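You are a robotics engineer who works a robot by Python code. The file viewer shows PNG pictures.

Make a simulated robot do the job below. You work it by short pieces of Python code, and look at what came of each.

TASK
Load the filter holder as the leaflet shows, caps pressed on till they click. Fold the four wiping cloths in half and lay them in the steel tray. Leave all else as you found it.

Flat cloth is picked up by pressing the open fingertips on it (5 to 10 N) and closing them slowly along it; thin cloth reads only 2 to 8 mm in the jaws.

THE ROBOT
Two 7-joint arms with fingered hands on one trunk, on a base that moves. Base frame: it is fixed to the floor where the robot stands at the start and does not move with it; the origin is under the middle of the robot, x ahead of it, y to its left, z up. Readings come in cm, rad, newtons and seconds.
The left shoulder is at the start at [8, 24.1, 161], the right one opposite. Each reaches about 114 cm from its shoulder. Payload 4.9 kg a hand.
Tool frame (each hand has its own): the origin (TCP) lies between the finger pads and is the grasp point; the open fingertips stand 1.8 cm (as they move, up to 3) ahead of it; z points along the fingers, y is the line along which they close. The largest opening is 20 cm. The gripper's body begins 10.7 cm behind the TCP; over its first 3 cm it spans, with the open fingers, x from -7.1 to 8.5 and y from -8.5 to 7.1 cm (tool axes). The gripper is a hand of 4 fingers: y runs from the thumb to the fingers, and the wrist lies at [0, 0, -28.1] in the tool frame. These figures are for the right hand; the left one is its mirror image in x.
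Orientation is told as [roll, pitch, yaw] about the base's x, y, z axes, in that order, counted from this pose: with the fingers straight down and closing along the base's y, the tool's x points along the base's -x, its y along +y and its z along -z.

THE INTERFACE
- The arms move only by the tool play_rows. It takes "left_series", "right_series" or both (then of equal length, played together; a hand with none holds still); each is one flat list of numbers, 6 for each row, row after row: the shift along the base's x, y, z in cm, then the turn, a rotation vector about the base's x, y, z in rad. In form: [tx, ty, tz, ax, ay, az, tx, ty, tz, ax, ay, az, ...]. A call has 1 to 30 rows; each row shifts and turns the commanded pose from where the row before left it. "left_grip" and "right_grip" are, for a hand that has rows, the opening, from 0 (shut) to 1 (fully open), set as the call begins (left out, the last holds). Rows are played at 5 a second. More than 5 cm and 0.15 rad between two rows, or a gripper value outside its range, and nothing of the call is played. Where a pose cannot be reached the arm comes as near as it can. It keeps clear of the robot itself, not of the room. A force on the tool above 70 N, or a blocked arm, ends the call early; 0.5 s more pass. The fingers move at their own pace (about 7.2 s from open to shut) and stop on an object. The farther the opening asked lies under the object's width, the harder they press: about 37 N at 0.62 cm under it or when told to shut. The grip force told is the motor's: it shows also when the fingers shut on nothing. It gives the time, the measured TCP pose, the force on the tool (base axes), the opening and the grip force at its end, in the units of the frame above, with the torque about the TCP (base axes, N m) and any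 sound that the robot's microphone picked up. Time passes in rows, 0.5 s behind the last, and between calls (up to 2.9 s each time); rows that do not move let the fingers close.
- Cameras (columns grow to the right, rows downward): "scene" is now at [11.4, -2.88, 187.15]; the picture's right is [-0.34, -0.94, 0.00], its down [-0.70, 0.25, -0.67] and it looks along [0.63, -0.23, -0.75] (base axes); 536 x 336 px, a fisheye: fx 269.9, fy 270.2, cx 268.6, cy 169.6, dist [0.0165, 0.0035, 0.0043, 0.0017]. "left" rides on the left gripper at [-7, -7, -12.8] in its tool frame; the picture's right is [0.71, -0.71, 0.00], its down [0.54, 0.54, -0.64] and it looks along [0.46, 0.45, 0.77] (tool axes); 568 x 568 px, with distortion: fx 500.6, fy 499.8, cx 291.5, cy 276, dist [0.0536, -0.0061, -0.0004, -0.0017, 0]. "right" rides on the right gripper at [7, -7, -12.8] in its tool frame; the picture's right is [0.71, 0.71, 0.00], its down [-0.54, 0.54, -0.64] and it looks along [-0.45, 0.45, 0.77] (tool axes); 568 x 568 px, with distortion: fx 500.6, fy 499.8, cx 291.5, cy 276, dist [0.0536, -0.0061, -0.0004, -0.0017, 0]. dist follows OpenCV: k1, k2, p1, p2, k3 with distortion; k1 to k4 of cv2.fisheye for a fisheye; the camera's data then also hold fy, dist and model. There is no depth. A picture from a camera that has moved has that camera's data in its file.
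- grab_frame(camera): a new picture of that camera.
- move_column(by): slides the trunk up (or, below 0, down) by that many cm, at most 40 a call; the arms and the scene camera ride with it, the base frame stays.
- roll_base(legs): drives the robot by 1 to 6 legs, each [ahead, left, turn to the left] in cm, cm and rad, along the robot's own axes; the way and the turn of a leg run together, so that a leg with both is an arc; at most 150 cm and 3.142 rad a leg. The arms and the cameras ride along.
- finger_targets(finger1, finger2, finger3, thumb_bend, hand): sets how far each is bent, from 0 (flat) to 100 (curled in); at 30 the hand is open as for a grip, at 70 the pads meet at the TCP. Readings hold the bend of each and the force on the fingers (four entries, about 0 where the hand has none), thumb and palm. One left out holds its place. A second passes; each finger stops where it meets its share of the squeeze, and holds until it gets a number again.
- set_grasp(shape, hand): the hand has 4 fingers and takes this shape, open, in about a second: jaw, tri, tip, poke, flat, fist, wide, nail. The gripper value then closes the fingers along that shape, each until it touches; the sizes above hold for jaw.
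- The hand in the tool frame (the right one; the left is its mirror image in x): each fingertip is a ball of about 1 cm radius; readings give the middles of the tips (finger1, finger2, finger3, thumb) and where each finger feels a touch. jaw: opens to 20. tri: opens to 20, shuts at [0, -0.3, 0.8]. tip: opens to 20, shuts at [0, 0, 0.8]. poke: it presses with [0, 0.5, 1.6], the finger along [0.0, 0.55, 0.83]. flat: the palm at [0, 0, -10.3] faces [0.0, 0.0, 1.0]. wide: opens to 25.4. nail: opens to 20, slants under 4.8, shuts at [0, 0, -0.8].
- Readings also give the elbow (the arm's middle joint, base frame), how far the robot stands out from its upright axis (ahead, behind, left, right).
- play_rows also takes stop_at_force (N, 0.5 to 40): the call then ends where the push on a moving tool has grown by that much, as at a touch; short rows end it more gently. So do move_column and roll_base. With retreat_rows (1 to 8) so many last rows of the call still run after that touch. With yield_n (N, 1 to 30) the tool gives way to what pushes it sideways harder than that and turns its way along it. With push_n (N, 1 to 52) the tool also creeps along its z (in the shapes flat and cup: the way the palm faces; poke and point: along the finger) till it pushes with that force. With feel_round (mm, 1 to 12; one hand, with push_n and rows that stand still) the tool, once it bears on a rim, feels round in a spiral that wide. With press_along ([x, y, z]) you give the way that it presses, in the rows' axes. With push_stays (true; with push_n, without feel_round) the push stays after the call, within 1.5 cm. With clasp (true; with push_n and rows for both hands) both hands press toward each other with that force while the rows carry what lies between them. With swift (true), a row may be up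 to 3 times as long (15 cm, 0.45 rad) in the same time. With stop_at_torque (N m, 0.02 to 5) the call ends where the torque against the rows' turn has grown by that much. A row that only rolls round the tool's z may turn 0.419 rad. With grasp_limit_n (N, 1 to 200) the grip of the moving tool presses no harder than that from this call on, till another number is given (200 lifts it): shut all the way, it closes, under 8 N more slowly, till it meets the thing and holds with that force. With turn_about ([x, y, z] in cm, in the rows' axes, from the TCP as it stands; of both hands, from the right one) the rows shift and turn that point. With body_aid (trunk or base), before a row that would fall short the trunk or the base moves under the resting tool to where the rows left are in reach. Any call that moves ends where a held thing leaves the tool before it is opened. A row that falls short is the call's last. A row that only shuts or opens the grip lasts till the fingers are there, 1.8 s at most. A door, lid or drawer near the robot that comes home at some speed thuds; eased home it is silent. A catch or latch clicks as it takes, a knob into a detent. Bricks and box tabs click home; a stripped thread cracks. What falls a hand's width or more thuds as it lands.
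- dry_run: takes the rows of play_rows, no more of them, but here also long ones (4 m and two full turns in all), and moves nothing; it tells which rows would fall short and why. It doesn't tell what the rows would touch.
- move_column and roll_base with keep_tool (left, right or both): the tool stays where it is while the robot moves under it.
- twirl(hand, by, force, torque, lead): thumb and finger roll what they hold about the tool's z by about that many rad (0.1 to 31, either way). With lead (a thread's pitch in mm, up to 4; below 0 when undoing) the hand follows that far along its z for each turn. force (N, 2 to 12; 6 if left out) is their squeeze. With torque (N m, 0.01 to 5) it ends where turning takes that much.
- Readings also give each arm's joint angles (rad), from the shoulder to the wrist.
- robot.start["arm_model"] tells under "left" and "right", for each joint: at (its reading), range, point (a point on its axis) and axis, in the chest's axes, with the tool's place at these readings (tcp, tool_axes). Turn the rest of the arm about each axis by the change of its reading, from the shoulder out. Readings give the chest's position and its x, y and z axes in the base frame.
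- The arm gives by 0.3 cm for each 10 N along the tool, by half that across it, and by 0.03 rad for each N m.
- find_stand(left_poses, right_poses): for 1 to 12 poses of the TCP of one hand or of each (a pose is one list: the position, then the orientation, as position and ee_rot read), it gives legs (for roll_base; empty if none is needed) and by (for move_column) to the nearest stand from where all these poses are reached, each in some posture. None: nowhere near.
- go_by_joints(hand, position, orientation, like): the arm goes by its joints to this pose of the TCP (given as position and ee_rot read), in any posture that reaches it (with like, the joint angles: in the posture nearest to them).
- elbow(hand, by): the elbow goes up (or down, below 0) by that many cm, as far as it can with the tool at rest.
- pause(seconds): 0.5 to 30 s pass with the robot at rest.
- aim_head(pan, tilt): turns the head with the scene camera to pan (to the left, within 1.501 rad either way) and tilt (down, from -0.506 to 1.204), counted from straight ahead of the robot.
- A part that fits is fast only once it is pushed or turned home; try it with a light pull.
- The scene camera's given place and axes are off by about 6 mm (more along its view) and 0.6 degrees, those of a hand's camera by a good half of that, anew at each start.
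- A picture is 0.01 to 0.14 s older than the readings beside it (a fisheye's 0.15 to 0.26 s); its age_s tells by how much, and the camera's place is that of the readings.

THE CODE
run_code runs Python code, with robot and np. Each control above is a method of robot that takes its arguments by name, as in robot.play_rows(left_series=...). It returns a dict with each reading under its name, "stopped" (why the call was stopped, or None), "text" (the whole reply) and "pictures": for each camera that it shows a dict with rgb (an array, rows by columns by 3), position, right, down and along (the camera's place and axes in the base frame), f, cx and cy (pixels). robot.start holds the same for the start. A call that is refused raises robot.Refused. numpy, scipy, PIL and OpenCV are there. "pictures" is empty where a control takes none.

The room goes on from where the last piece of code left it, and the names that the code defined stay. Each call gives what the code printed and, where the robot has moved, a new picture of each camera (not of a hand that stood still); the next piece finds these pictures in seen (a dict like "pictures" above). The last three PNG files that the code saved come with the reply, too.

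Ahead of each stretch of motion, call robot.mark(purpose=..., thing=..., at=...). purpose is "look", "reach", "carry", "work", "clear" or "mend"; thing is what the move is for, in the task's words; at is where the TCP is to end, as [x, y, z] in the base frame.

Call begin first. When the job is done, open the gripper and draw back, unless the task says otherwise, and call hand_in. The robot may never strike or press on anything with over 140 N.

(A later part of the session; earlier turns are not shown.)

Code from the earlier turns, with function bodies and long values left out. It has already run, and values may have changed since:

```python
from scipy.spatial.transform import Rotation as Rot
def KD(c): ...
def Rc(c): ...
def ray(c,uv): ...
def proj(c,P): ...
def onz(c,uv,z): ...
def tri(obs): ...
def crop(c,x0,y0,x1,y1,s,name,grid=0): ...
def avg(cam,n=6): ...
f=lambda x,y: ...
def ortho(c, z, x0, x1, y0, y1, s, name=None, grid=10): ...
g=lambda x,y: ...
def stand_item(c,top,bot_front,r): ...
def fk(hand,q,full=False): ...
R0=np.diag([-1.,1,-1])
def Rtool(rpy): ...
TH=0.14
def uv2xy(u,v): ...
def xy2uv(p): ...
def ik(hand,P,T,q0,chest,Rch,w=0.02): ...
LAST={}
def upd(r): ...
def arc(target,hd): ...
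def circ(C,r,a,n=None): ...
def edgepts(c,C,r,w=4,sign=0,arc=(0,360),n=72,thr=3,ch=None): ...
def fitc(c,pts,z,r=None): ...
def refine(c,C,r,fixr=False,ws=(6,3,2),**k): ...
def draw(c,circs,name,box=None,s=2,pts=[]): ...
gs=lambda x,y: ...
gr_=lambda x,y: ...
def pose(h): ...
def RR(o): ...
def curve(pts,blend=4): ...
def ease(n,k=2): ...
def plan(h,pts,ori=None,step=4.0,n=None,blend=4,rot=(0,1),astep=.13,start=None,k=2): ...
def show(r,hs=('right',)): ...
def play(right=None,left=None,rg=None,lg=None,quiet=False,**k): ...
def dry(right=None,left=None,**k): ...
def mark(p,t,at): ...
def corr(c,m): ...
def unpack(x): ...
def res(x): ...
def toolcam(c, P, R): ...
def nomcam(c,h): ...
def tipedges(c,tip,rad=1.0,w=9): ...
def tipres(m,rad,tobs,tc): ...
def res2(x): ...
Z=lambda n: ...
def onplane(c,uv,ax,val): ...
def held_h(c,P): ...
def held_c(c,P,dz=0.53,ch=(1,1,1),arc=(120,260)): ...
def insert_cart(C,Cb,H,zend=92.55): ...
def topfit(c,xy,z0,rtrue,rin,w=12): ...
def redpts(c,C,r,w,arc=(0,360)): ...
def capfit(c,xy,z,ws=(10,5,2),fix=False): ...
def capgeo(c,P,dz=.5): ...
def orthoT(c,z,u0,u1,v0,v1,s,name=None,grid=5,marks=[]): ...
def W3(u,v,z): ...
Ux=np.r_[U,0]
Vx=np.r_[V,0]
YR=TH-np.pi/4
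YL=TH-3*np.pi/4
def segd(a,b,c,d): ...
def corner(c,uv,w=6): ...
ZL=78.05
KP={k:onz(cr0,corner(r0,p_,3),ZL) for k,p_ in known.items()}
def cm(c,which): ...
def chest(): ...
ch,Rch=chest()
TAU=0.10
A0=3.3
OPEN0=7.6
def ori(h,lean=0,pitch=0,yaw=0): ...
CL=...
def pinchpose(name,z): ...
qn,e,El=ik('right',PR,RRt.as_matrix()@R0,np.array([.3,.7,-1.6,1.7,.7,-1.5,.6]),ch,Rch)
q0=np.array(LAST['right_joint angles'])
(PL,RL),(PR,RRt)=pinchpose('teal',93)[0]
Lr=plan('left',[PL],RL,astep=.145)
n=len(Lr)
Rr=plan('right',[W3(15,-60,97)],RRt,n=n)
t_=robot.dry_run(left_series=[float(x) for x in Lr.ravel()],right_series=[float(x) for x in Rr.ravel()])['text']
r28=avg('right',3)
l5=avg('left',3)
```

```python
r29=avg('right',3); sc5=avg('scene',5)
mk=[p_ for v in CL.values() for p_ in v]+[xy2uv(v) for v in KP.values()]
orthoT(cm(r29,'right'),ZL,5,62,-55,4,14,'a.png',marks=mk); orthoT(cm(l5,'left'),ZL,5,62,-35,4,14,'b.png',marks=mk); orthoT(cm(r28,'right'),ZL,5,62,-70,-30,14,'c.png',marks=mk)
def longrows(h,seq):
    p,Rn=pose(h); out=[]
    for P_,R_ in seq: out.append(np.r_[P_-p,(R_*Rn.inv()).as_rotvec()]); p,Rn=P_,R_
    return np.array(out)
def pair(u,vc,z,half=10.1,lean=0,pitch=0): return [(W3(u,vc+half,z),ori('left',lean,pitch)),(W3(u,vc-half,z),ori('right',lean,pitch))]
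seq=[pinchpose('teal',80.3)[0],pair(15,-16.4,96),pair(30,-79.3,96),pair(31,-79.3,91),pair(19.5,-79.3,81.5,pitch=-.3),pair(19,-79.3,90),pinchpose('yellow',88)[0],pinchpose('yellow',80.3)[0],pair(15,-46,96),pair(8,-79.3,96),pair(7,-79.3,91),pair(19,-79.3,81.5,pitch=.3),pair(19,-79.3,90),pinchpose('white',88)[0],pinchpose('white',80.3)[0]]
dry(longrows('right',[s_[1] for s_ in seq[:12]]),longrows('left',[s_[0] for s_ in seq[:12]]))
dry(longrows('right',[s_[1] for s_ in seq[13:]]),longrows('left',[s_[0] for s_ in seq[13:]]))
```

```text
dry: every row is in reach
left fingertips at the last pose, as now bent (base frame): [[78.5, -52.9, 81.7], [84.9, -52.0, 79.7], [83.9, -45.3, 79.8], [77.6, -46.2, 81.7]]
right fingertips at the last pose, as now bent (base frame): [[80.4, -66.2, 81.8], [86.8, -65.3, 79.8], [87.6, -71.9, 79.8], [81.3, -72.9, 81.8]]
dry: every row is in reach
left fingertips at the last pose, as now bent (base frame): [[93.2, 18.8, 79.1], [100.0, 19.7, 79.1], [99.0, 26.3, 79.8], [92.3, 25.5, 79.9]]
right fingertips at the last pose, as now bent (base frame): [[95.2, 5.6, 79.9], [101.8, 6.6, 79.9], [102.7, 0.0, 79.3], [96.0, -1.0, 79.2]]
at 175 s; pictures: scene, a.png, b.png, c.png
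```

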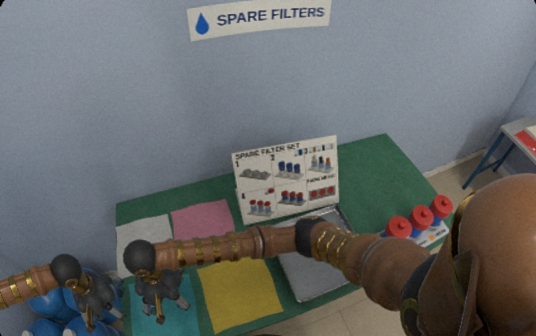

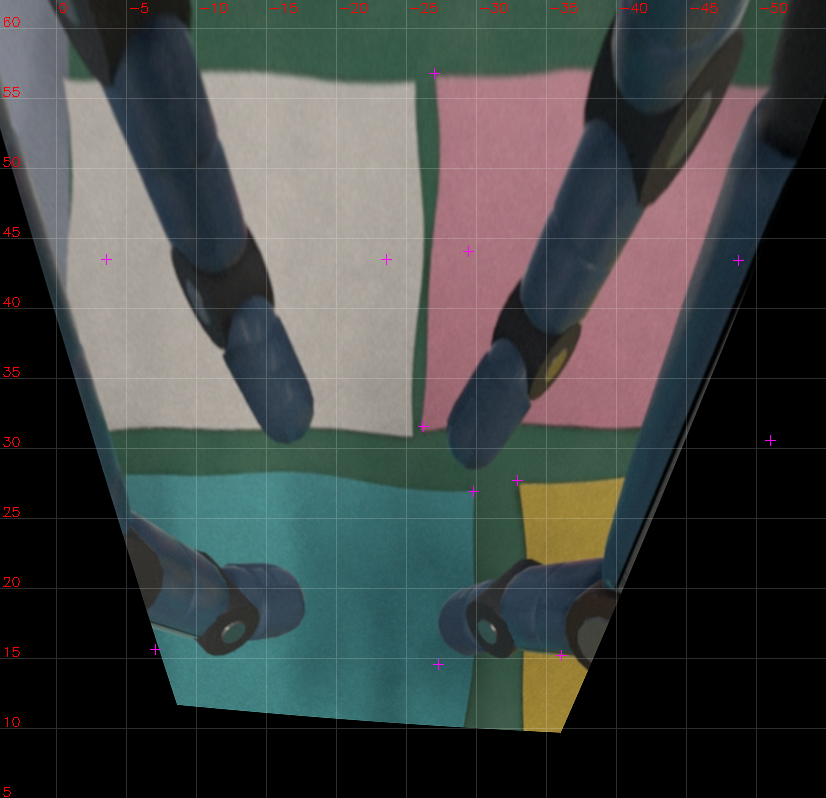

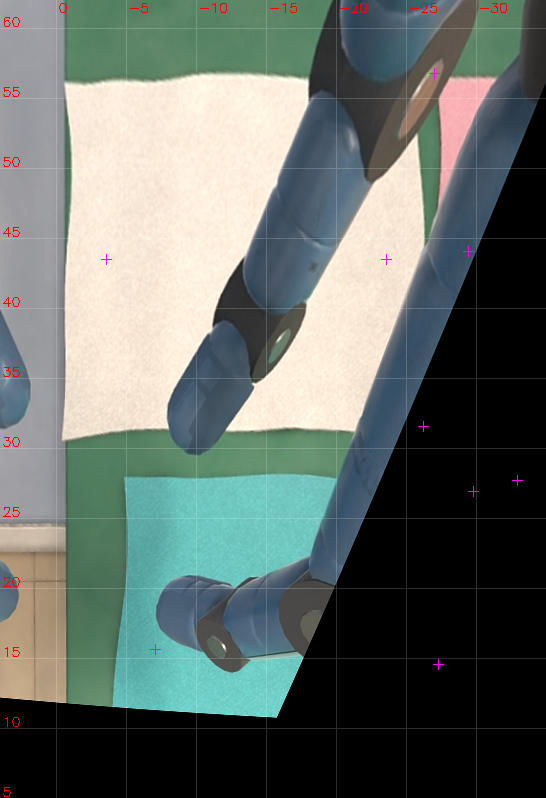

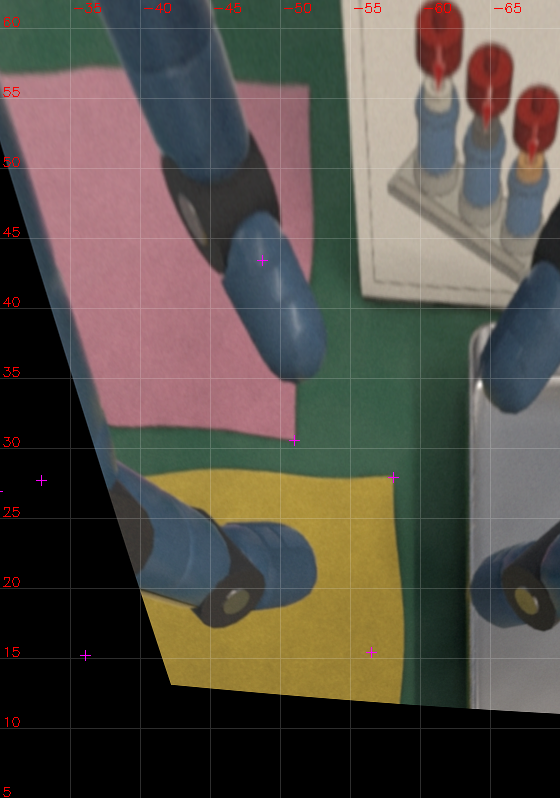

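```python
def plan2(wl,wr,ol,orr,step=4.0,astep=.13,**k):
    n=max(len(plan('left',wl,ol,step=step,astep=astep,**k)),len(plan('right',wr,orr,step=step,astep=astep,**k)))
    return plan('right',wr,orr,n=n,**k),plan('left',wl,ol,n=n,**k)
def show2(r):
    print('t',r['clock'],'stopped:',r['stopped'])
    for h in('left','right'):
        print(' ',h,'uv',xy2uv(r[h+'_position']),'z',r[h+'_position'][2],'F',r[h+'_wrist_force'],'open',r[h+'_opening'],'grip',r[h+'_grip_force'],'ff',r[h+'_finger forces'],'\n     tips',r[h+'_fingertips'],'touch',r.get(h+'_touch'),'q',np.array(r[h+'_joint angles']))
    known=('left_','right_','clock','trunk travel','robot x','stands out','chest','head pan','left joints','right joints')
    for l in r['text'].split('\n'):
        if not l.startswith(known): print('  >',l)
def play2(RL_,**k):
    r=play(RL_[0],RL_[1],quiet=True,**k); show2(r); return r
(PL,RL),(PR,RRt)=pinchpose('teal',81.1)[0]
r=play2(plan2([PL],[PR],RL,RRt,step=3))
r=play2((Z(6),Z(6)),push_n=8)
```

```text
t 177.0 stopped: None
  left uv [15.79 -3.88] z 81.04 F [0.2, 0.5, -0.3] open 7.58 grip 0.0 ff [0.0, 0.0, 0.1, 0.0, 0.1, 0.0] 
     tips [[-4.82, 0.06, 0.8], [0.01, 4.75, 0.72], [4.73, 0.07, 0.8], [-0.02, -4.8, 0.82]] touch None q [ 1.31  1.32 -2.4   2.06  0.8  -1.11  0.27]
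  right uv [ 14.75 -24.05] z 81.25 F [0.0, -0.3, 0.2] open 7.65 grip 0.0 ff [0.0, 0.1, 0.1, 0.0, 0.1, 0.0] 
     tips [[4.72, 0.0, 0.76], [0.01, 4.78, 0.81], [-4.7, 0.03, 0.8], [-0.03, -4.83, 0.8]] touch None q [ 0.21  0.61 -1.63  1.69  0.6  -1.53  0.74]
t 178.7 stopped: None
  left uv [15.76 -3.9 ] z 80.28 F [-0.1, -0.3, 7.4] open 7.62 grip 0.2 ff [0.0, 0.0, 0.0, 0.0, 0.0, 0.1] 
     tips [[-4.66, -0.01, 0.85], [0.09, 4.71, 0.75], [4.73, 0.07, 0.8], [-0.02, -4.8, 0.82]] touch None q [ 1.31  1.3  -2.41  2.04  0.8  -1.1   0.26]
  right uv [ 14.76 -24.02] z 80.29 F [2.4, -2.2, 7.2] open 7.7 grip 0.1 ff [0.1, 0.1, 0.0, 0.0, 0.1, 0.0] 
     tips [[4.72, 0.0, 0.76], [0.01, 4.78, 0.81], [-4.7, 0.03, 0.8], [-0.03, -4.83, 0.8]] touch None q [ 0.19  0.6  -1.62  1.66  0.6  -1.51  0.73]
at 179 s; pictures: scene, right, left
```

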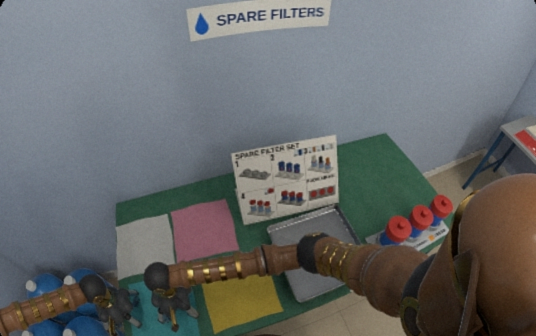

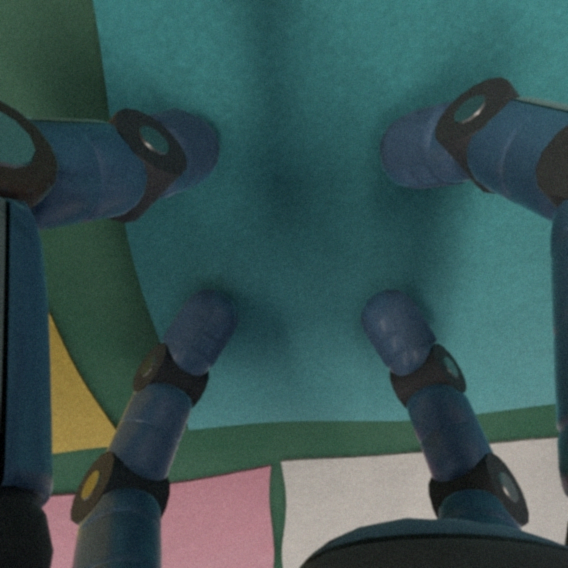

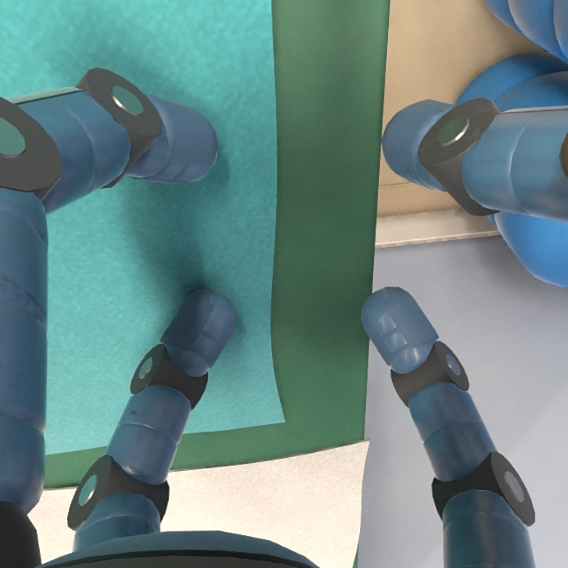

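```python
def closerows(name,dv=2.3,n=13):
    a,b=map(np.array,CL[name]); d=(a-b)/np.linalg.norm(a-b); w=-(d[0]*Ux+d[1]*Vx)*dv+np.array([0,0,-.24])
    return np.r_[Z(1),np.tile(np.r_[w/n,0,0,0],(n,1)),Z(3)]
mark('work','teal wiping cloth',W3(15.7,-6.2,80))
Rz=closerows('teal')
r=play2((Rz,Rz),rg=0,lg=0,push_n=8,grasp_limit_n=15)
```

```text
t 185.8 stopped: stopped in row 10 (right hand): the held thing left the tool; the commanded pose is now the measured one
  left uv [15.88 -4.73] z 80.12 F [-0.6, 0.1, 1.2] open 0.0 grip 14.7 ff [0.0, 0.0, 0.0, 0.1, 0.0, 0.1] 
     tips [[-1.22, 0.33, 0.82], [-0.31, 2.16, 0.35], [0.22, 1.0, 0.91], [0.01, -0.32, 1.06]] touch None q [ 1.29  1.29 -2.41  2.04  0.79 -1.13  0.27]
  right uv [ 14.82 -25.14] z 80.37 F [1.4, -1.1, -0.5] open 1.31 grip 15.3 ff [0.0, 0.1, 0.1, 0.0, 0.0, 0.0] 
     tips [[-2.38, -0.96, -0.69], [1.04, -0.94, 0.27], [0.43, 0.82, 0.43], [0.02, -2.11, 0.31]] touch None q [ 0.24  0.59 -1.65  1.69  0.58 -1.52  0.73]
  > stopped in row 10 (right hand): the held thing left the tool; the commanded pose is now the measured one
at 186 s; pictures: scene, right, left
```

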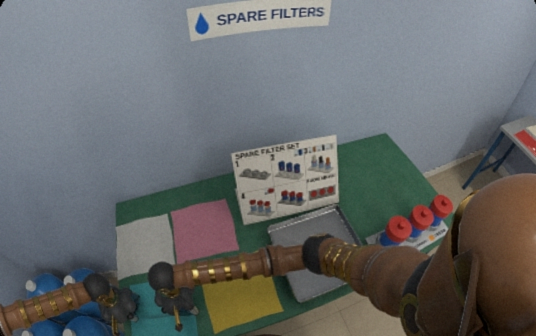

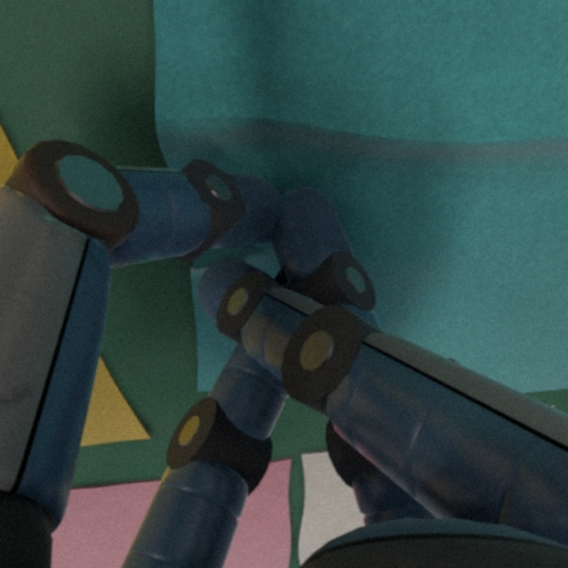

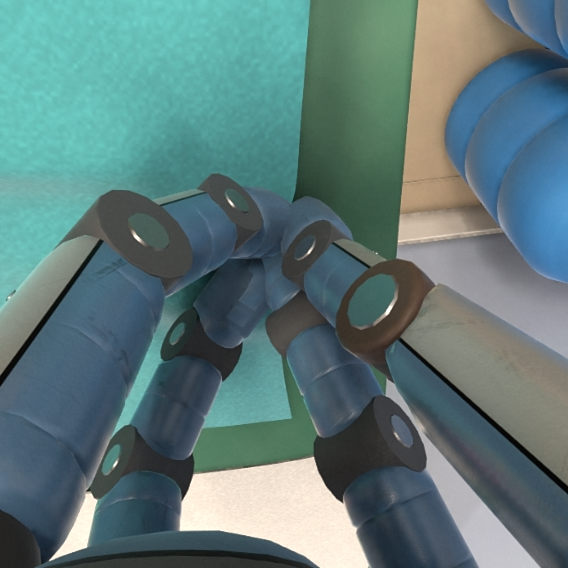

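```python
r30=avg('right',6); l6=avg('left',4); sc6=avg('scene',6)
def bright(c,g_=1.0):
    im=c['rgb'].astype(float)/255; return (np.clip(im*g_,0,1)**.8*255).astype(np.uint8)
crop(bright(r30,1.9),100,60,568,480,3,'a.png'); crop(bright(l6),0,100,420,480,3,'b.png'); crop(bright(sc6,1.3),80,240,290,336,7,'c.png')
print(r['text'])
```

```text
clock: 185.8
left_position: [69.39, 14.33, 80.12]
left_ee_rot: [-0.078, 0.073, -2.281]
left_wrist_force: [-0.6, 0.1, 1.2]
left_ft_torque: [-0.01, -0.27, -0.11]
left_opening: 0.0
left_grip_force: 14.7
left_shape: jaw
left_bend: [69.0, 67.0, 69.0, 70.0]
left_finger forces: [0.0, 0.0, 0.0, 0.1, 0.0, 0.1]
left_fingertips: [[-1.22, 0.33, 0.82], [-0.31, 2.16, 0.35], [0.22, 1.0, 0.91], [0.01, -0.32, 1.06]]
left_joint angles: [1.286, 1.292, -2.409, 2.04, 0.785, -1.127, 0.272]
left_elbow: [47.1, 37.0, 131.7]
right_position: [71.18, -6.03, 80.37]
right_ee_rot: [0.077, 0.063, -0.696]
right_wrist_force: [1.4, -1.1, -0.5]
right_ft_torque: [0.06, 0.38, 0.13]
right_opening: 1.31
right_grip_force: 15.3
right_shape: jaw
right_bend: [79.0, 74.0, 74.0, 63.0]
right_finger forces: [0.0, 0.1, 0.1, 0.0, 0.0, 0.0]
right_fingertips: [[-2.38, -0.96, -0.69], [1.04, -0.94, 0.27], [0.43, 0.82, 0.43], [0.02, -2.11, 0.31]]
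right_joint angles: [0.244, 0.59, -1.651, 1.691, 0.581, -1.524, 0.726]
right_elbow: [69.6, -50.5, 109.7]
left joints allow a turn about the tool's z of: [3.491, -3.316]
right joints allow a turn about the tool's z of: [2.618, -4.538]
trunk travel left (down, up): [-48.8, 35.2]
robot x, y, heading: [33.43, -29.2, 0.138]
stands out: [49.0, 30.0, 72.0, 33.0]
chest position: [33.96, -28.86, 147.01]
chest axes: [[0.9906, 0.1369, -0.0031], [-0.1369, 0.9906, -0.0022], [0.0028, 0.0026, 1.0]]
head pan, tilt: [-0.346, 0.838]
stopped in row 10 (right hand): the held thing left the tool; the commanded pose is now the measured one
at 186 s; pictures: a.png, b.png, c.png
```

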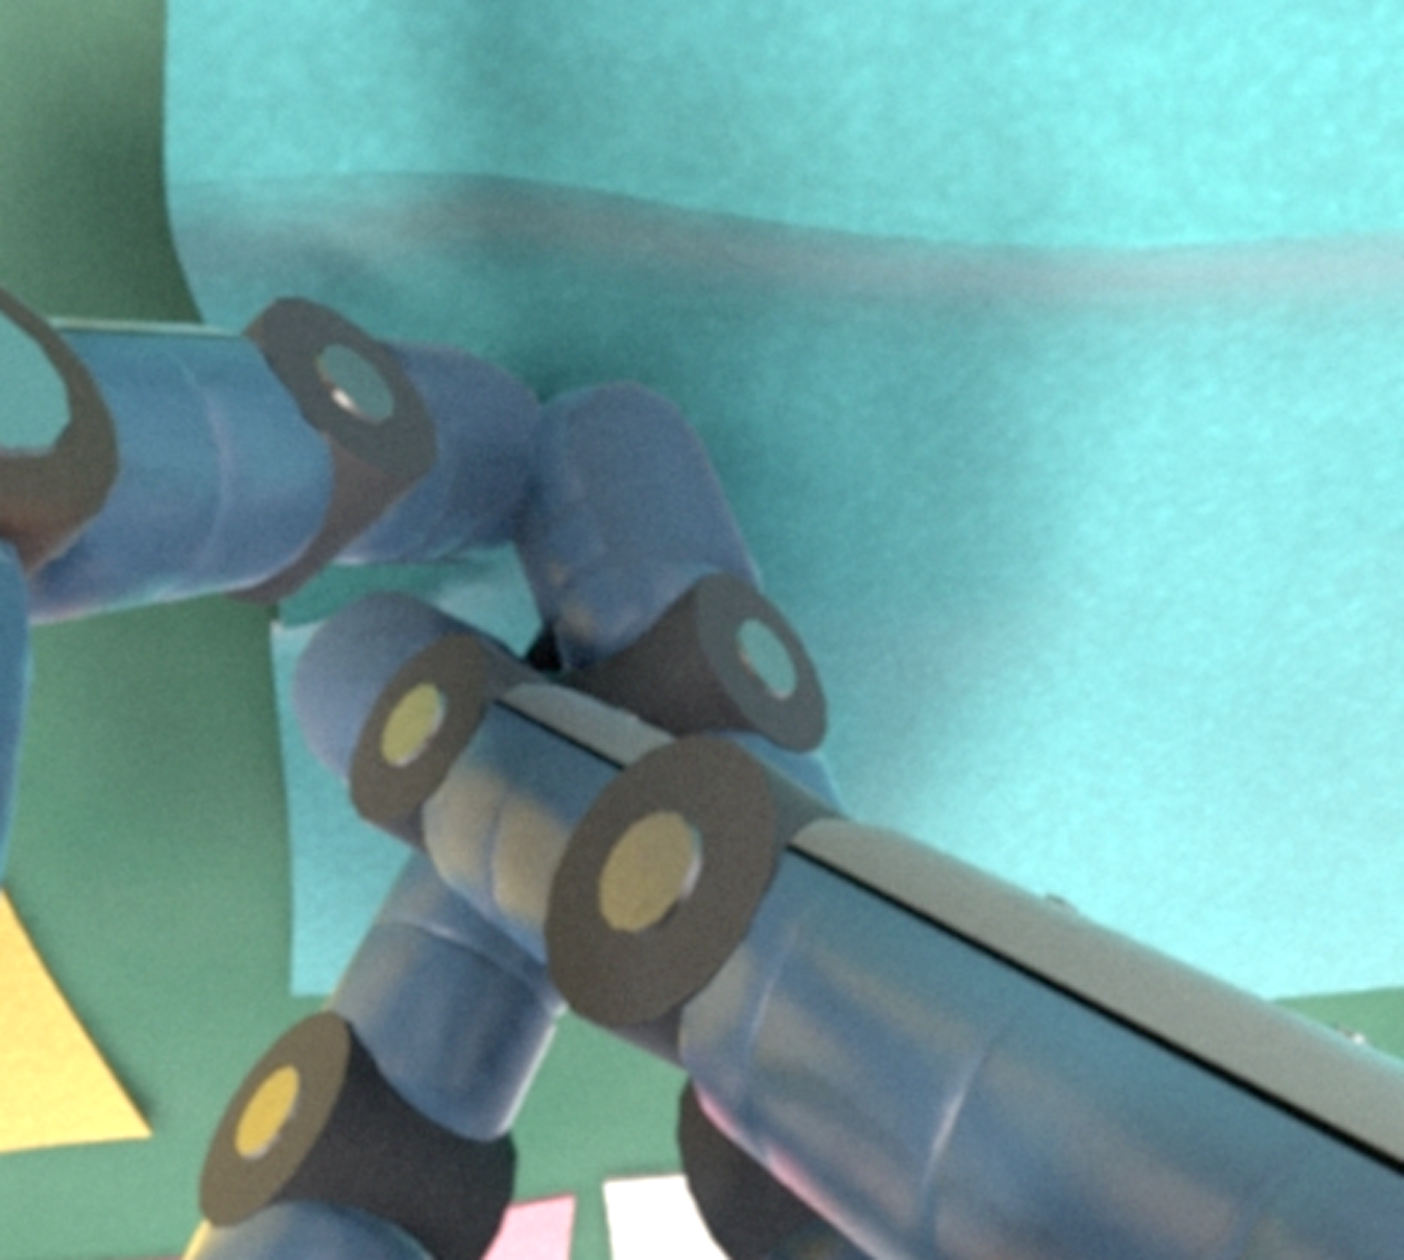

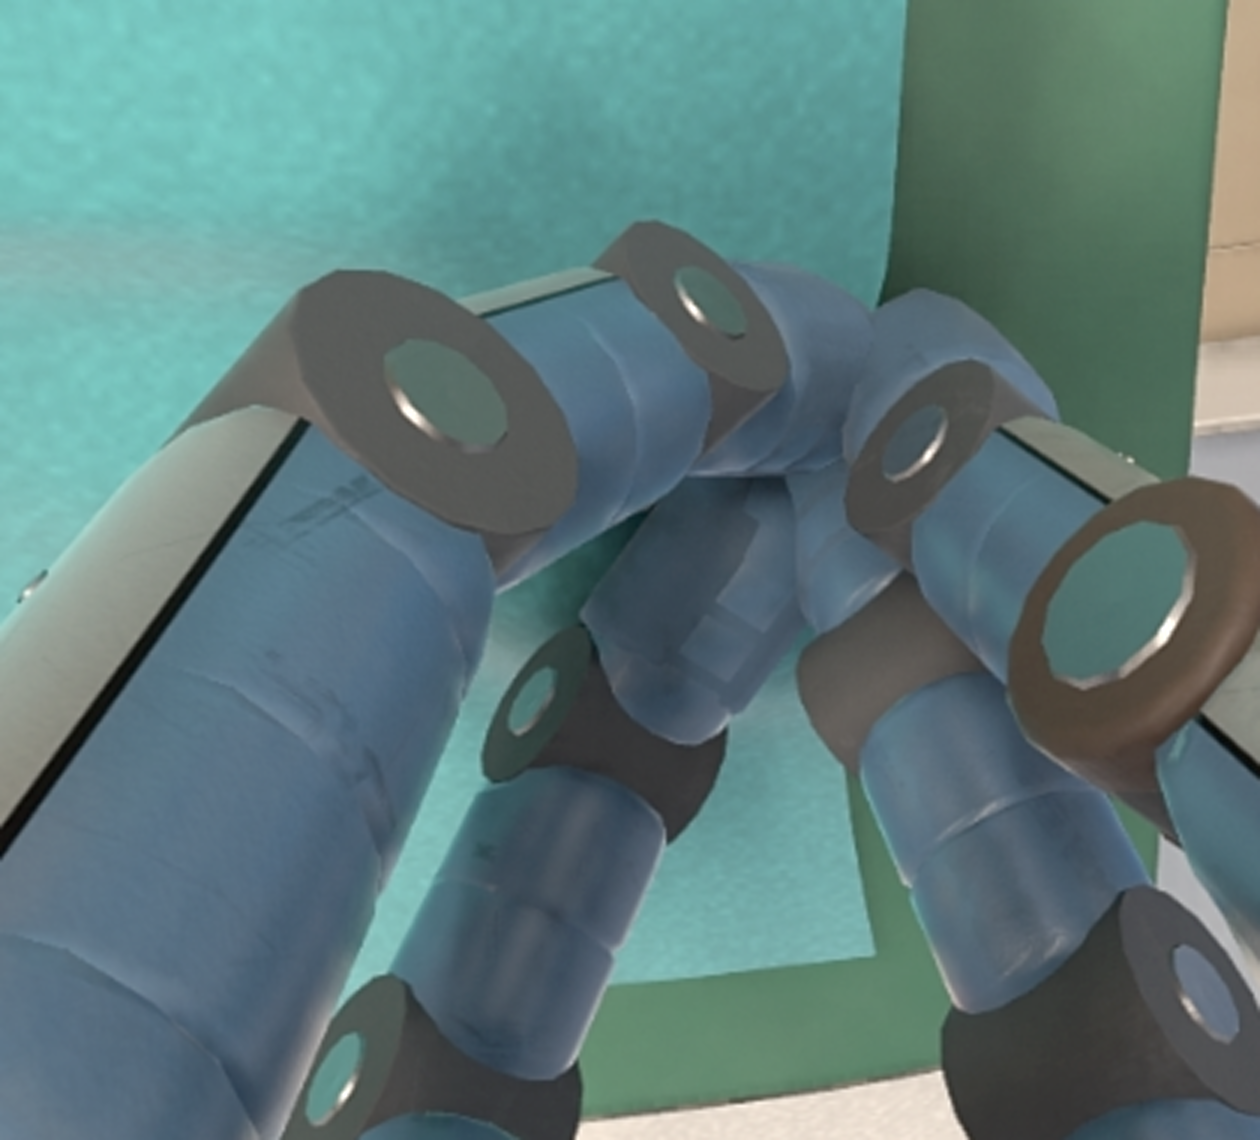

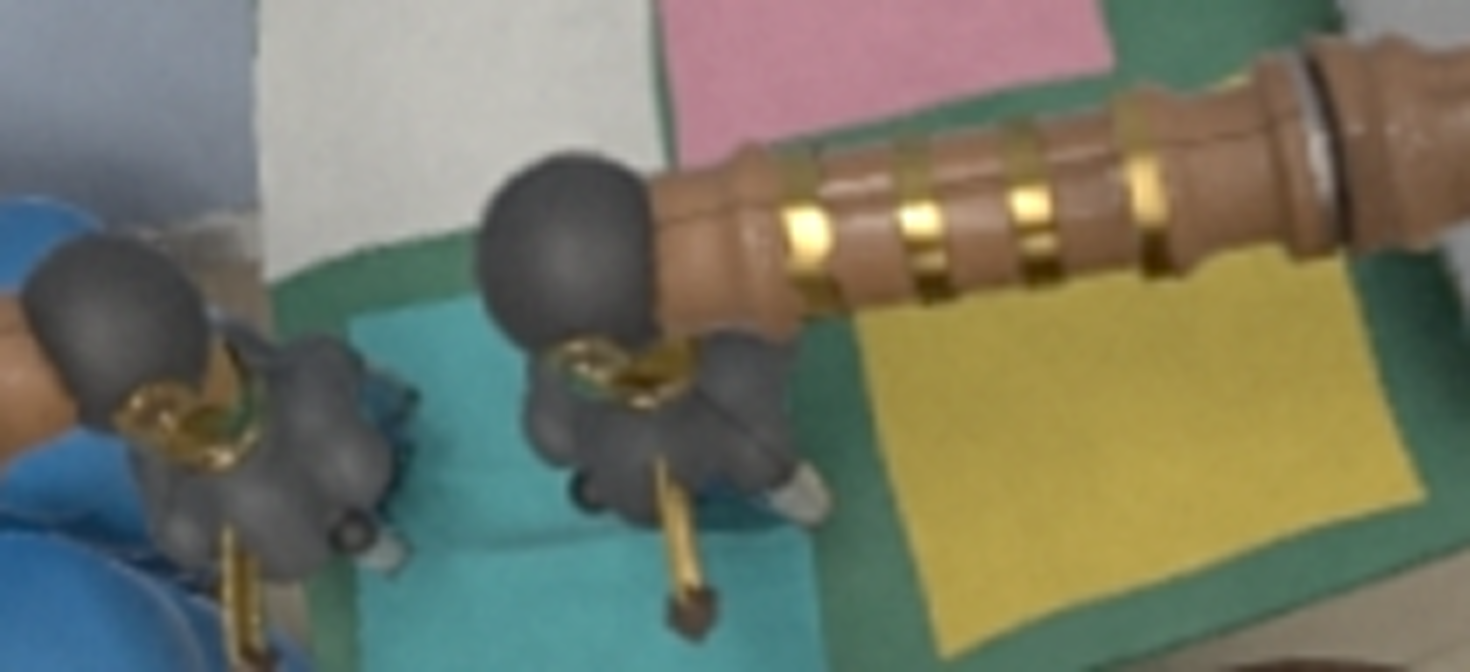

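```python
PSI=np.radians(15)
def ori(h,pitch=0,yaw=0,psi=None):
    psi=PSI if psi is None else psi
    return Rot.from_euler('z',yaw)*Rot.from_rotvec(Vx*pitch)*Rot.from_euler('z',TH+psi-(np.pi/2 if h=='right' else 1.5*np.pi))
pl,pr=pose('left')[0],pose('right')[0]
wl=[pl+[0,0,4],W3(15.7,-4.5,89)]; wr=[pr+[0,0,4],W3(14.6,-29,89)]
RLs=plan2(wl,wr,ori('left',0,-.044),ori('right',0,-.044),step=2,astep=.145,blend=2,rot=(.3,1))
print(len(RLs[0]),RLs[1][:,3:].sum(0),RLs[0][:,3:].sum(0))
t_=robot.dry_run(left_series=[float(x) for x in RLs[1].ravel()],right_series=[float(x) for x in RLs[0].ravel()])['text']; print(t_)
assert 'every row is in reach' in t_
mark('mend','teal wiping cloth',W3(14.6,-29,89))
r=play2(RLs,rg=7,lg=7)
```

```text
23 [-0.08  0.1  -2.07] [-0.1   0.03 -0.51]
every row is in reach
left fingertips at the last pose, as now bent (base frame): [[68.4, 15.6, 88.1], [67.0, 14.1, 88.6], [68.3, 14.0, 87.9], [69.4, 14.7, 87.9]]
right fingertips at the last pose, as now bent (base frame): [[71.4, -12.4, 89.5], [70.3, -9.3, 88.6], [72.3, -9.2, 88.4], [69.6, -10.6, 88.5]]
t 190.9 stopped: None
  left uv [15.67 -4.43] z 88.83 F [-0.5, -0.5, -0.1] open 7.02 grip 0.1 ff [0.0, 0.0, 0.0, 0.0, 0.1, 0.0] 
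     tips [[-4.32, 0.01, 0.85], [-0.04, 4.41, 0.84], [4.51, -0.03, 0.83], [-0.01, -4.45, 0.81]] touch None q [ 1.31  1.51 -2.37  2.19  0.98 -0.99 -1.84]
  right uv [ 14.66 -29.  ] z 88.96 F [0.9, -0.2, 1.0] open 7.09 grip 0.0 ff [0.0, 0.0, 0.0, 0.0, 0.0, 0.0] 
     tips [[4.48, 0.03, 0.79], [0.15, 4.49, 0.77], [-4.48, -0.01, 0.9], [0.02, -4.51, 0.91]] touch None q [ 0.26  0.52 -1.49  1.87  0.55 -1.86  1.18]
at 191 s; pictures: scene, right, left
```

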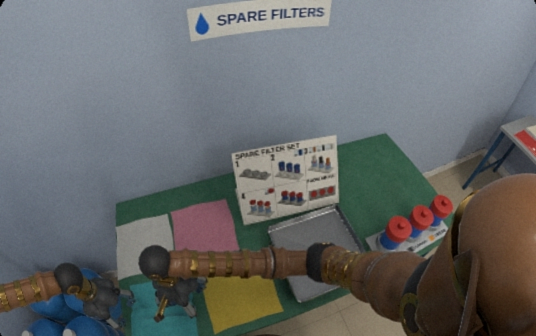

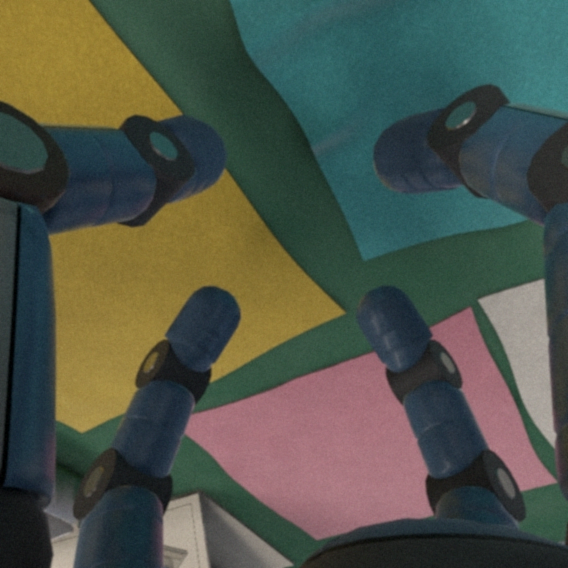

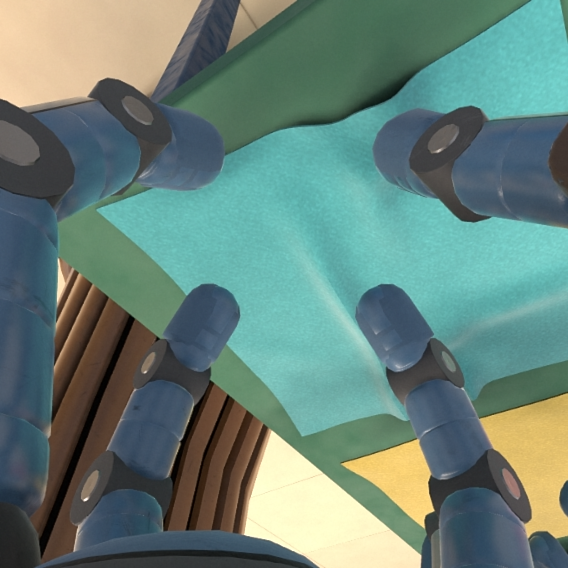

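```python
r31=avg('right',3); l7=avg('left',3)
mark('reach','teal wiping cloth',W3(14.6,-27,80))
r=upd(robot.set_grasp(shape='tip',hand='right')); r=upd(robot.set_grasp(shape='tip',hand='left')); show2(r)
mark('look','wiping cloths',W3(14.6,-29,89))
r=upd(robot.aim_head(pan=-0.05,tilt=1.1))
sc7=avg('scene',6); r32=avg('right',3); l8=avg('left',3)
orthoT(cm(l8,'left'),ZL,-2,32,-38,2,20,'a.png',marks=mk); orthoT(cm(r32,'right'),ZL,-2,32,-38,2,20,'b.png',marks=mk); orthoT(cm(sc7,'scene'),ZL,-2,62,-100,12,12,'c.png',marks=mk)
```

```text
t 192.8 stopped: None
  left uv [15.68 -4.43] z 88.82 F [-0.5, -0.7, -0.2] open 19.1 grip 0.1 ff [0.0, 0.1, 0.0, 0.0, 0.0, 0.1] 
     tips [[-13.93, 0.03, -0.65], [0.02, 10.85, 0.93], [13.41, 0.05, -0.52], [0.02, -10.79, 0.9]] touch None q [ 1.31  1.51 -2.37  2.19  0.98 -0.99 -1.83]
  right uv [ 14.69 -29.01] z 88.93 F [1.0, -0.1, 1.0] open 19.86 grip 0.1 ff [0.1, 0.1, 0.1, 0.1, 0.0, 0.1] 
     tips [[14.57, 0.02, -1.3], [-0.07, 10.92, 0.8], [-14.54, -0.04, -1.24], [-0.04, -10.99, 0.87]] touch None q [ 0.26  0.52 -1.49  1.87  0.55 -1.86  1.17]
at 194 s; pictures: scene, right, left, a.png, b.png, c.png
```

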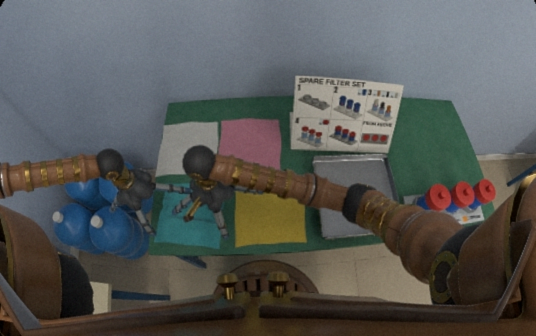

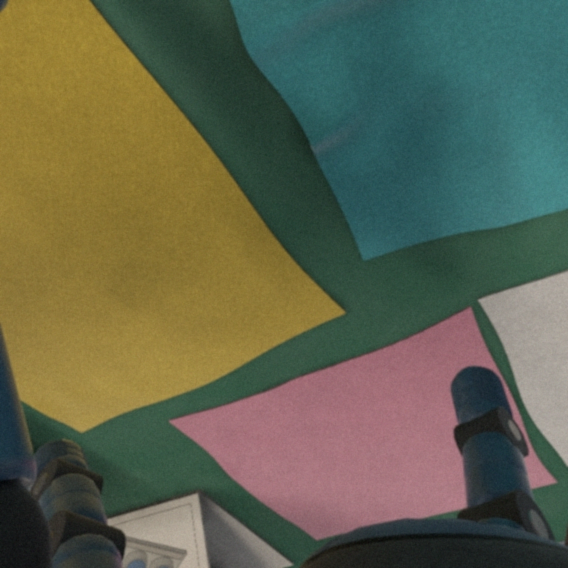

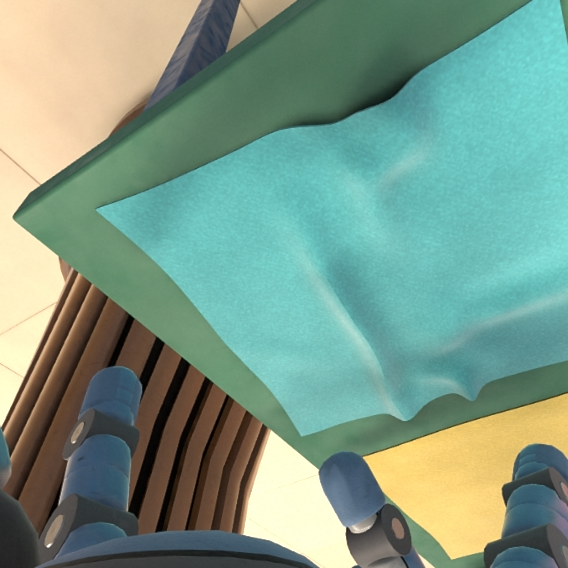

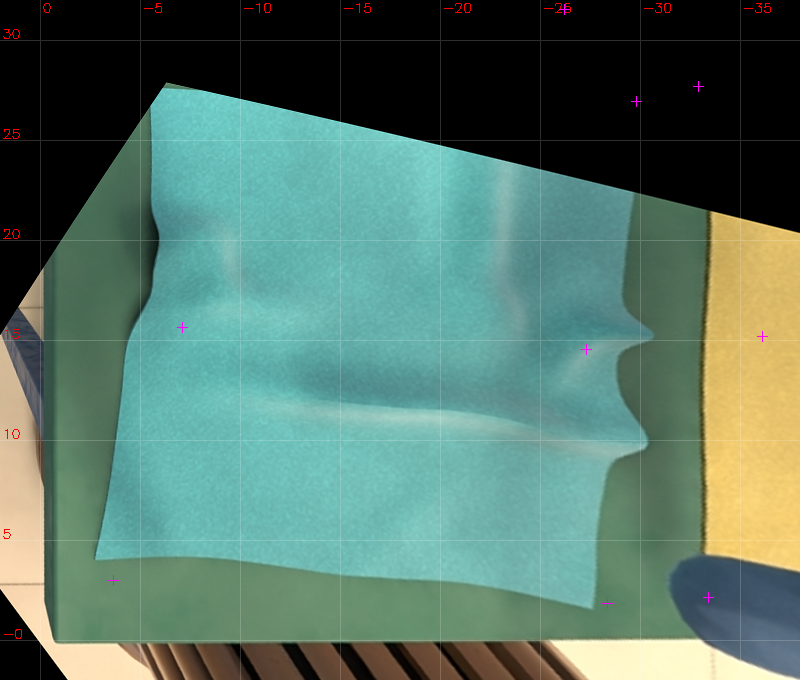

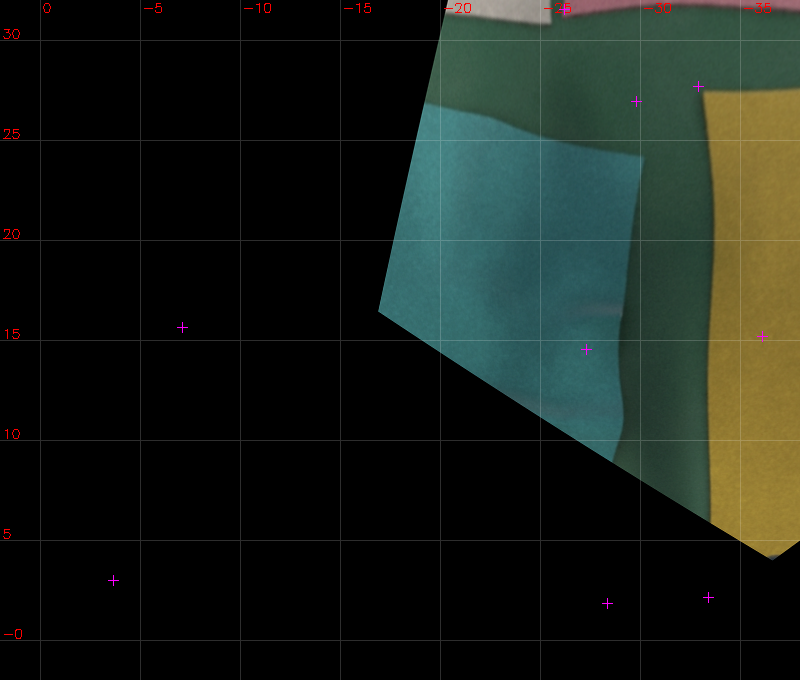

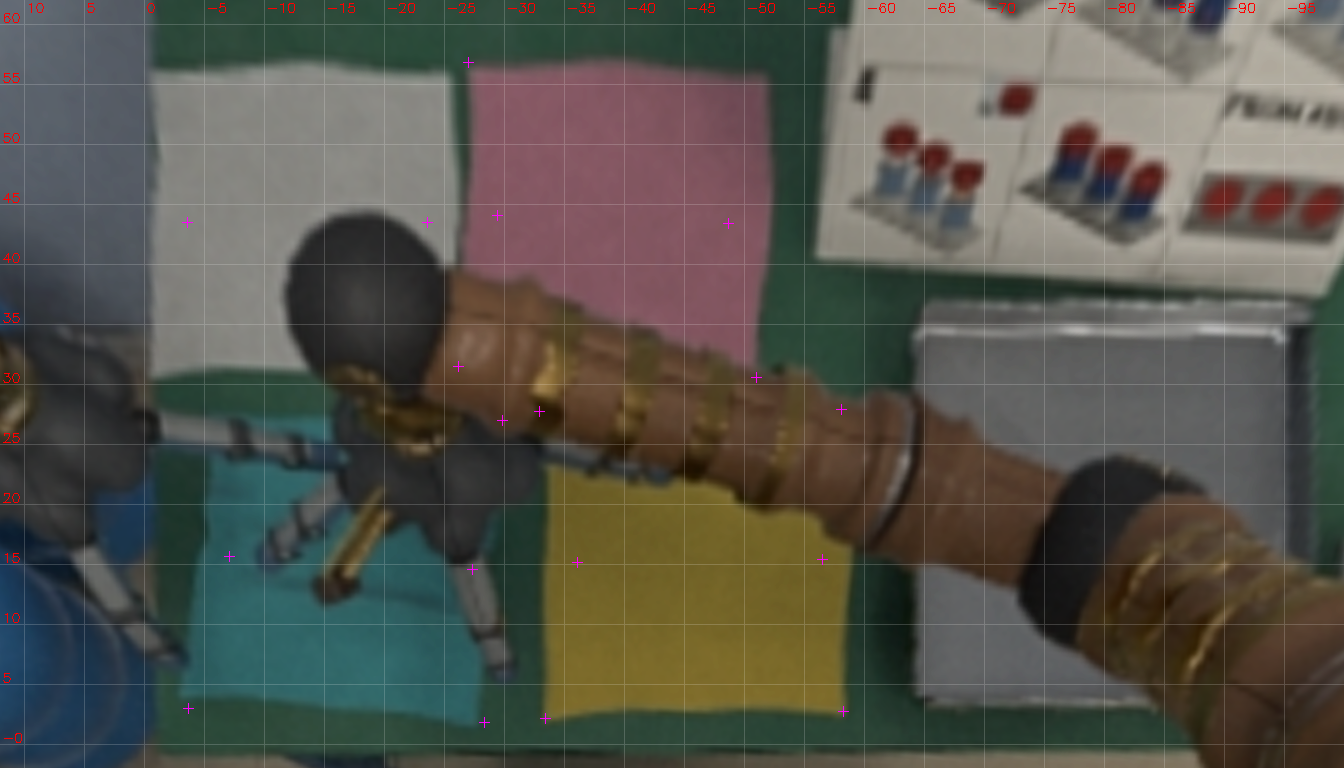

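```python
CL['teal']=((16.2,-6.8),(13.3,-26.6))
def pinchpose(name,z,psi=None):
    a,b=map(np.array,CL[name]); d=(a-b)/np.linalg.norm(a-b); yaw=-np.arctan2(d[0],d[1])
    return [(W3(*p_,z),ori(h,0,yaw,psi)) for h,p_ in(('left',a),('right',b))],yaw
def pair(u,vc,z,half=10.0,pitch=0,yaw=0,psi=None):
    d=np.array([-np.sin(yaw),np.cos(yaw)])*half
    return [(W3(u+d[0],vc+d[1],z),ori('left',pitch,yaw,psi)),(W3(u-d[0],vc-d[1],z),ori('right',pitch,yaw,psi))]
def dryseq(seq): dry(longrows('right',[s_[1] for s_ in seq]),longrows('left',[s_[0] for s_ in seq]))
for ps in (15,20): dryseq([pinchpose('teal',80.7,np.radians(ps))[0]])
dryseq([pinchpose('teal',80.0)[0],pair(15,-16.4,96),pair(30,-79,96),pair(32,-79,91),pair(19.5,-79,81,pitch=-.3),pair(19,-79,90),pinchpose('yellow',88)[0],pinchpose('yellow',80)[0],pair(15,-46,96),pair(8,-77,96),pair(8,-77,91),pair(20,-78,81,pitch=.3)])
```

```text
dry: every row is in reach
left fingertips at the last pose, as now bent (base frame): [[66.3, 26.2, 81.9], [59.3, 9.5, 80.0], [73.7, -1.8, 82.1], [80.6, 15.1, 79.9]]
right fingertips at the last pose, as now bent (base frame): [[66.2, 6.5, 82.0], [80.5, -4.9, 79.9], [73.5, -21.7, 81.9], [59.2, -10.4, 79.8]]
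dry: every row is in reach
left fingertips at the last pose, as now bent (base frame): [[65.1, 25.9, 81.9], [59.6, 8.6, 80.0], [74.9, -1.4, 82.1], [80.3, 16.0, 79.9]]
right fingertips at the last pose, as now bent (base frame): [[65.0, 6.1, 82.0], [80.2, -4.0, 79.9], [74.7, -21.3, 81.9], [59.5, -11.4, 79.8]]
dry: every row is in reach
left fingertips at the last pose, as now bent (base frame): [[77.1, -34.4, 83.3], [72.4, -52.0, 83.4], [88.2, -61.1, 81.2], [91.7, -43.5, 77.1]]
right fingertips at the last pose, as now bent (base frame): [[79.9, -54.0, 83.3], [94.5, -63.3, 77.1], [90.9, -80.9, 81.1], [75.1, -71.8, 83.3]]
at 194 s; pictures: scene
```

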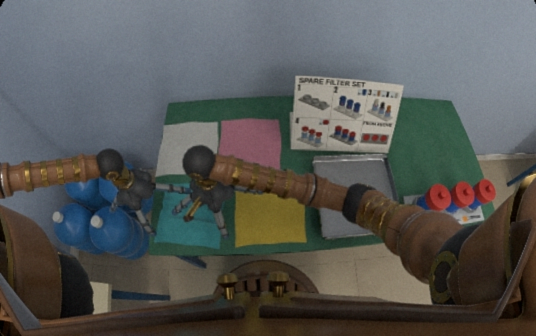

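```python
mark('reach','teal wiping cloth',W3(*CL['teal'][1],80))
(PL,RL),(PR,RRt)=pinchpose('teal',80.8)[0]
RLs=plan2([PL+[0,0,4],PL],[PR+[0,0,4],PR],RL,RRt,step=.42,blend=2,rot=(0,.6)); print(len(RLs[0]))
r=play2(RLs,rg=7,lg=6.4)
```

```text
24
t 199.3 stopped: None
  left uv [16.18 -6.86] z 80.86 F [-0.9, -0.4, 0.1] open 6.54 grip 0.1 ff [0.0, 0.1, 0.0, 0.1, 0.0, 0.0] 
     tips [[-14.55, -0.04, -1.23], [-0.01, 4.14, 0.83], [14.56, 0.0, -1.46], [0.02, -4.14, 0.83]] touch None q [ 1.27  1.33 -2.41  2.05  0.86 -1.01 -1.93]
  right uv [ 13.27 -26.58] z 80.82 F [0.9, -0.3, 0.6] open 6.99 grip 0.1 ff [0.0, 0.0, 0.0, 0.0, 0.0, 0.1] 
     tips [[14.57, 0.02, -1.3], [0.07, 4.42, 0.76], [-14.58, -0.02, -1.3], [-0.01, -4.49, 0.8]] touch None q [ 0.2   0.46 -1.51  1.69  0.46 -1.71  1.26]
at 199 s; pictures: scene, right, left
```

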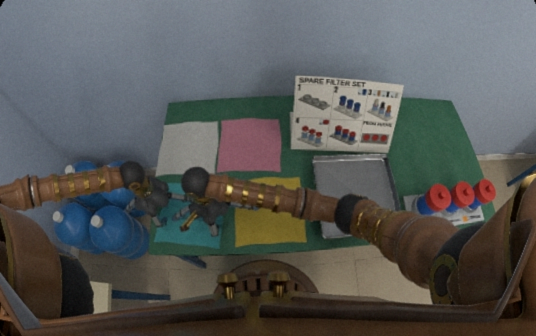

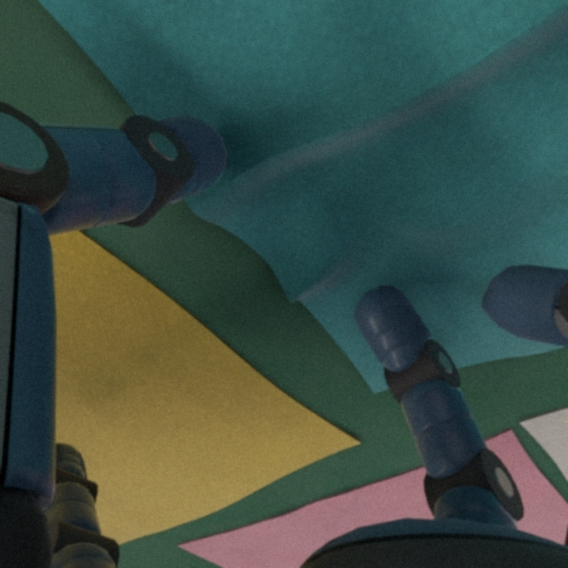

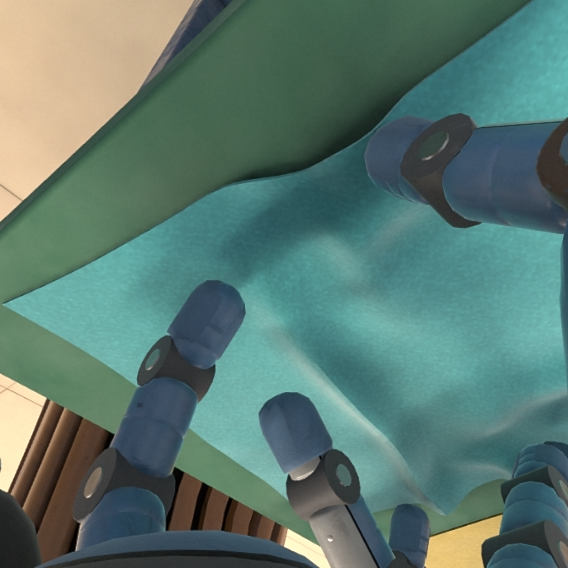

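```python
dv=np.r_[Vx*.5+[0,0,-.3],0,0,0]; dl=np.r_[-Vx*.5+[0,0,-.3],0,0,0]
r=play2((np.r_[[dv],Z(5)],np.r_[[dl],Z(5)]),push_n=8)
assert r['left_position'][2]<80.3 and r['right_position'][2]<80.3
mark('work','teal wiping cloth',W3(13.3,-26.1,80))
r=play2((Z(8),Z(8)),rg=0,lg=0,push_n=8,grasp_limit_n=12)
```

```text
t 201.0 stopped: None
  left uv [16.15 -7.39] z 79.66 F [-0.9, -0.8, 0.6] open 5.66 grip 0.1 ff [0.1, 0.0, 0.0, 0.0, 0.0, 0.0] 
     tips [[-13.72, -0.01, -0.6], [-0.06, 2.46, 0.16], [13.74, 0.02, -0.66], [-0.04, -2.87, 0.3]] touch None q [ 1.26  1.3  -2.42  2.03  0.85 -1.01 -1.92]
  right uv [ 13.29 -26.02] z 79.93 F [0.4, 0.7, 8.7] open 7.09 grip 0.2 ff [0.0, 0.1, 0.0, 0.0, 0.0, 0.0] 
     tips [[14.57, 0.02, -1.3], [0.07, 4.42, 0.76], [-14.58, -0.02, -1.3], [-0.01, -4.49, 0.8]] touch None q [ 0.17  0.46 -1.5   1.66  0.46 -1.68  1.26]
t 206.9 stopped: None
  left uv [16.14 -7.34] z 79.7 F [-1.1, 0.7, 8.3] open 1.38 grip 11.9 ff [0.1, 0.0, 0.0, 0.0, 0.0, 0.0] 
     tips [[-11.52, 0.04, 0.58], [-0.06, 2.5, 0.47], [11.56, -0.05, 0.66], [-0.08, 0.77, 0.36]] touch None q [ 1.26  1.31 -2.42  2.02  0.85 -1.   -1.92]
  right uv [ 13.28 -26.05] z 79.8 F [-0.3, -0.5, 7.7] open 1.68 grip 12.4 ff [0.0, 0.1, 0.1, 0.0, 0.1, 0.0] 
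     tips [[11.57, 0.01, 0.59], [0.03, -1.24, 0.08], [-11.65, -0.02, 0.56], [-0.02, -3.2, 0.73]] touch None q [ 0.17  0.46 -1.49  1.66  0.46 -1.68  1.25]
at 207 s; pictures: scene, right, left
```

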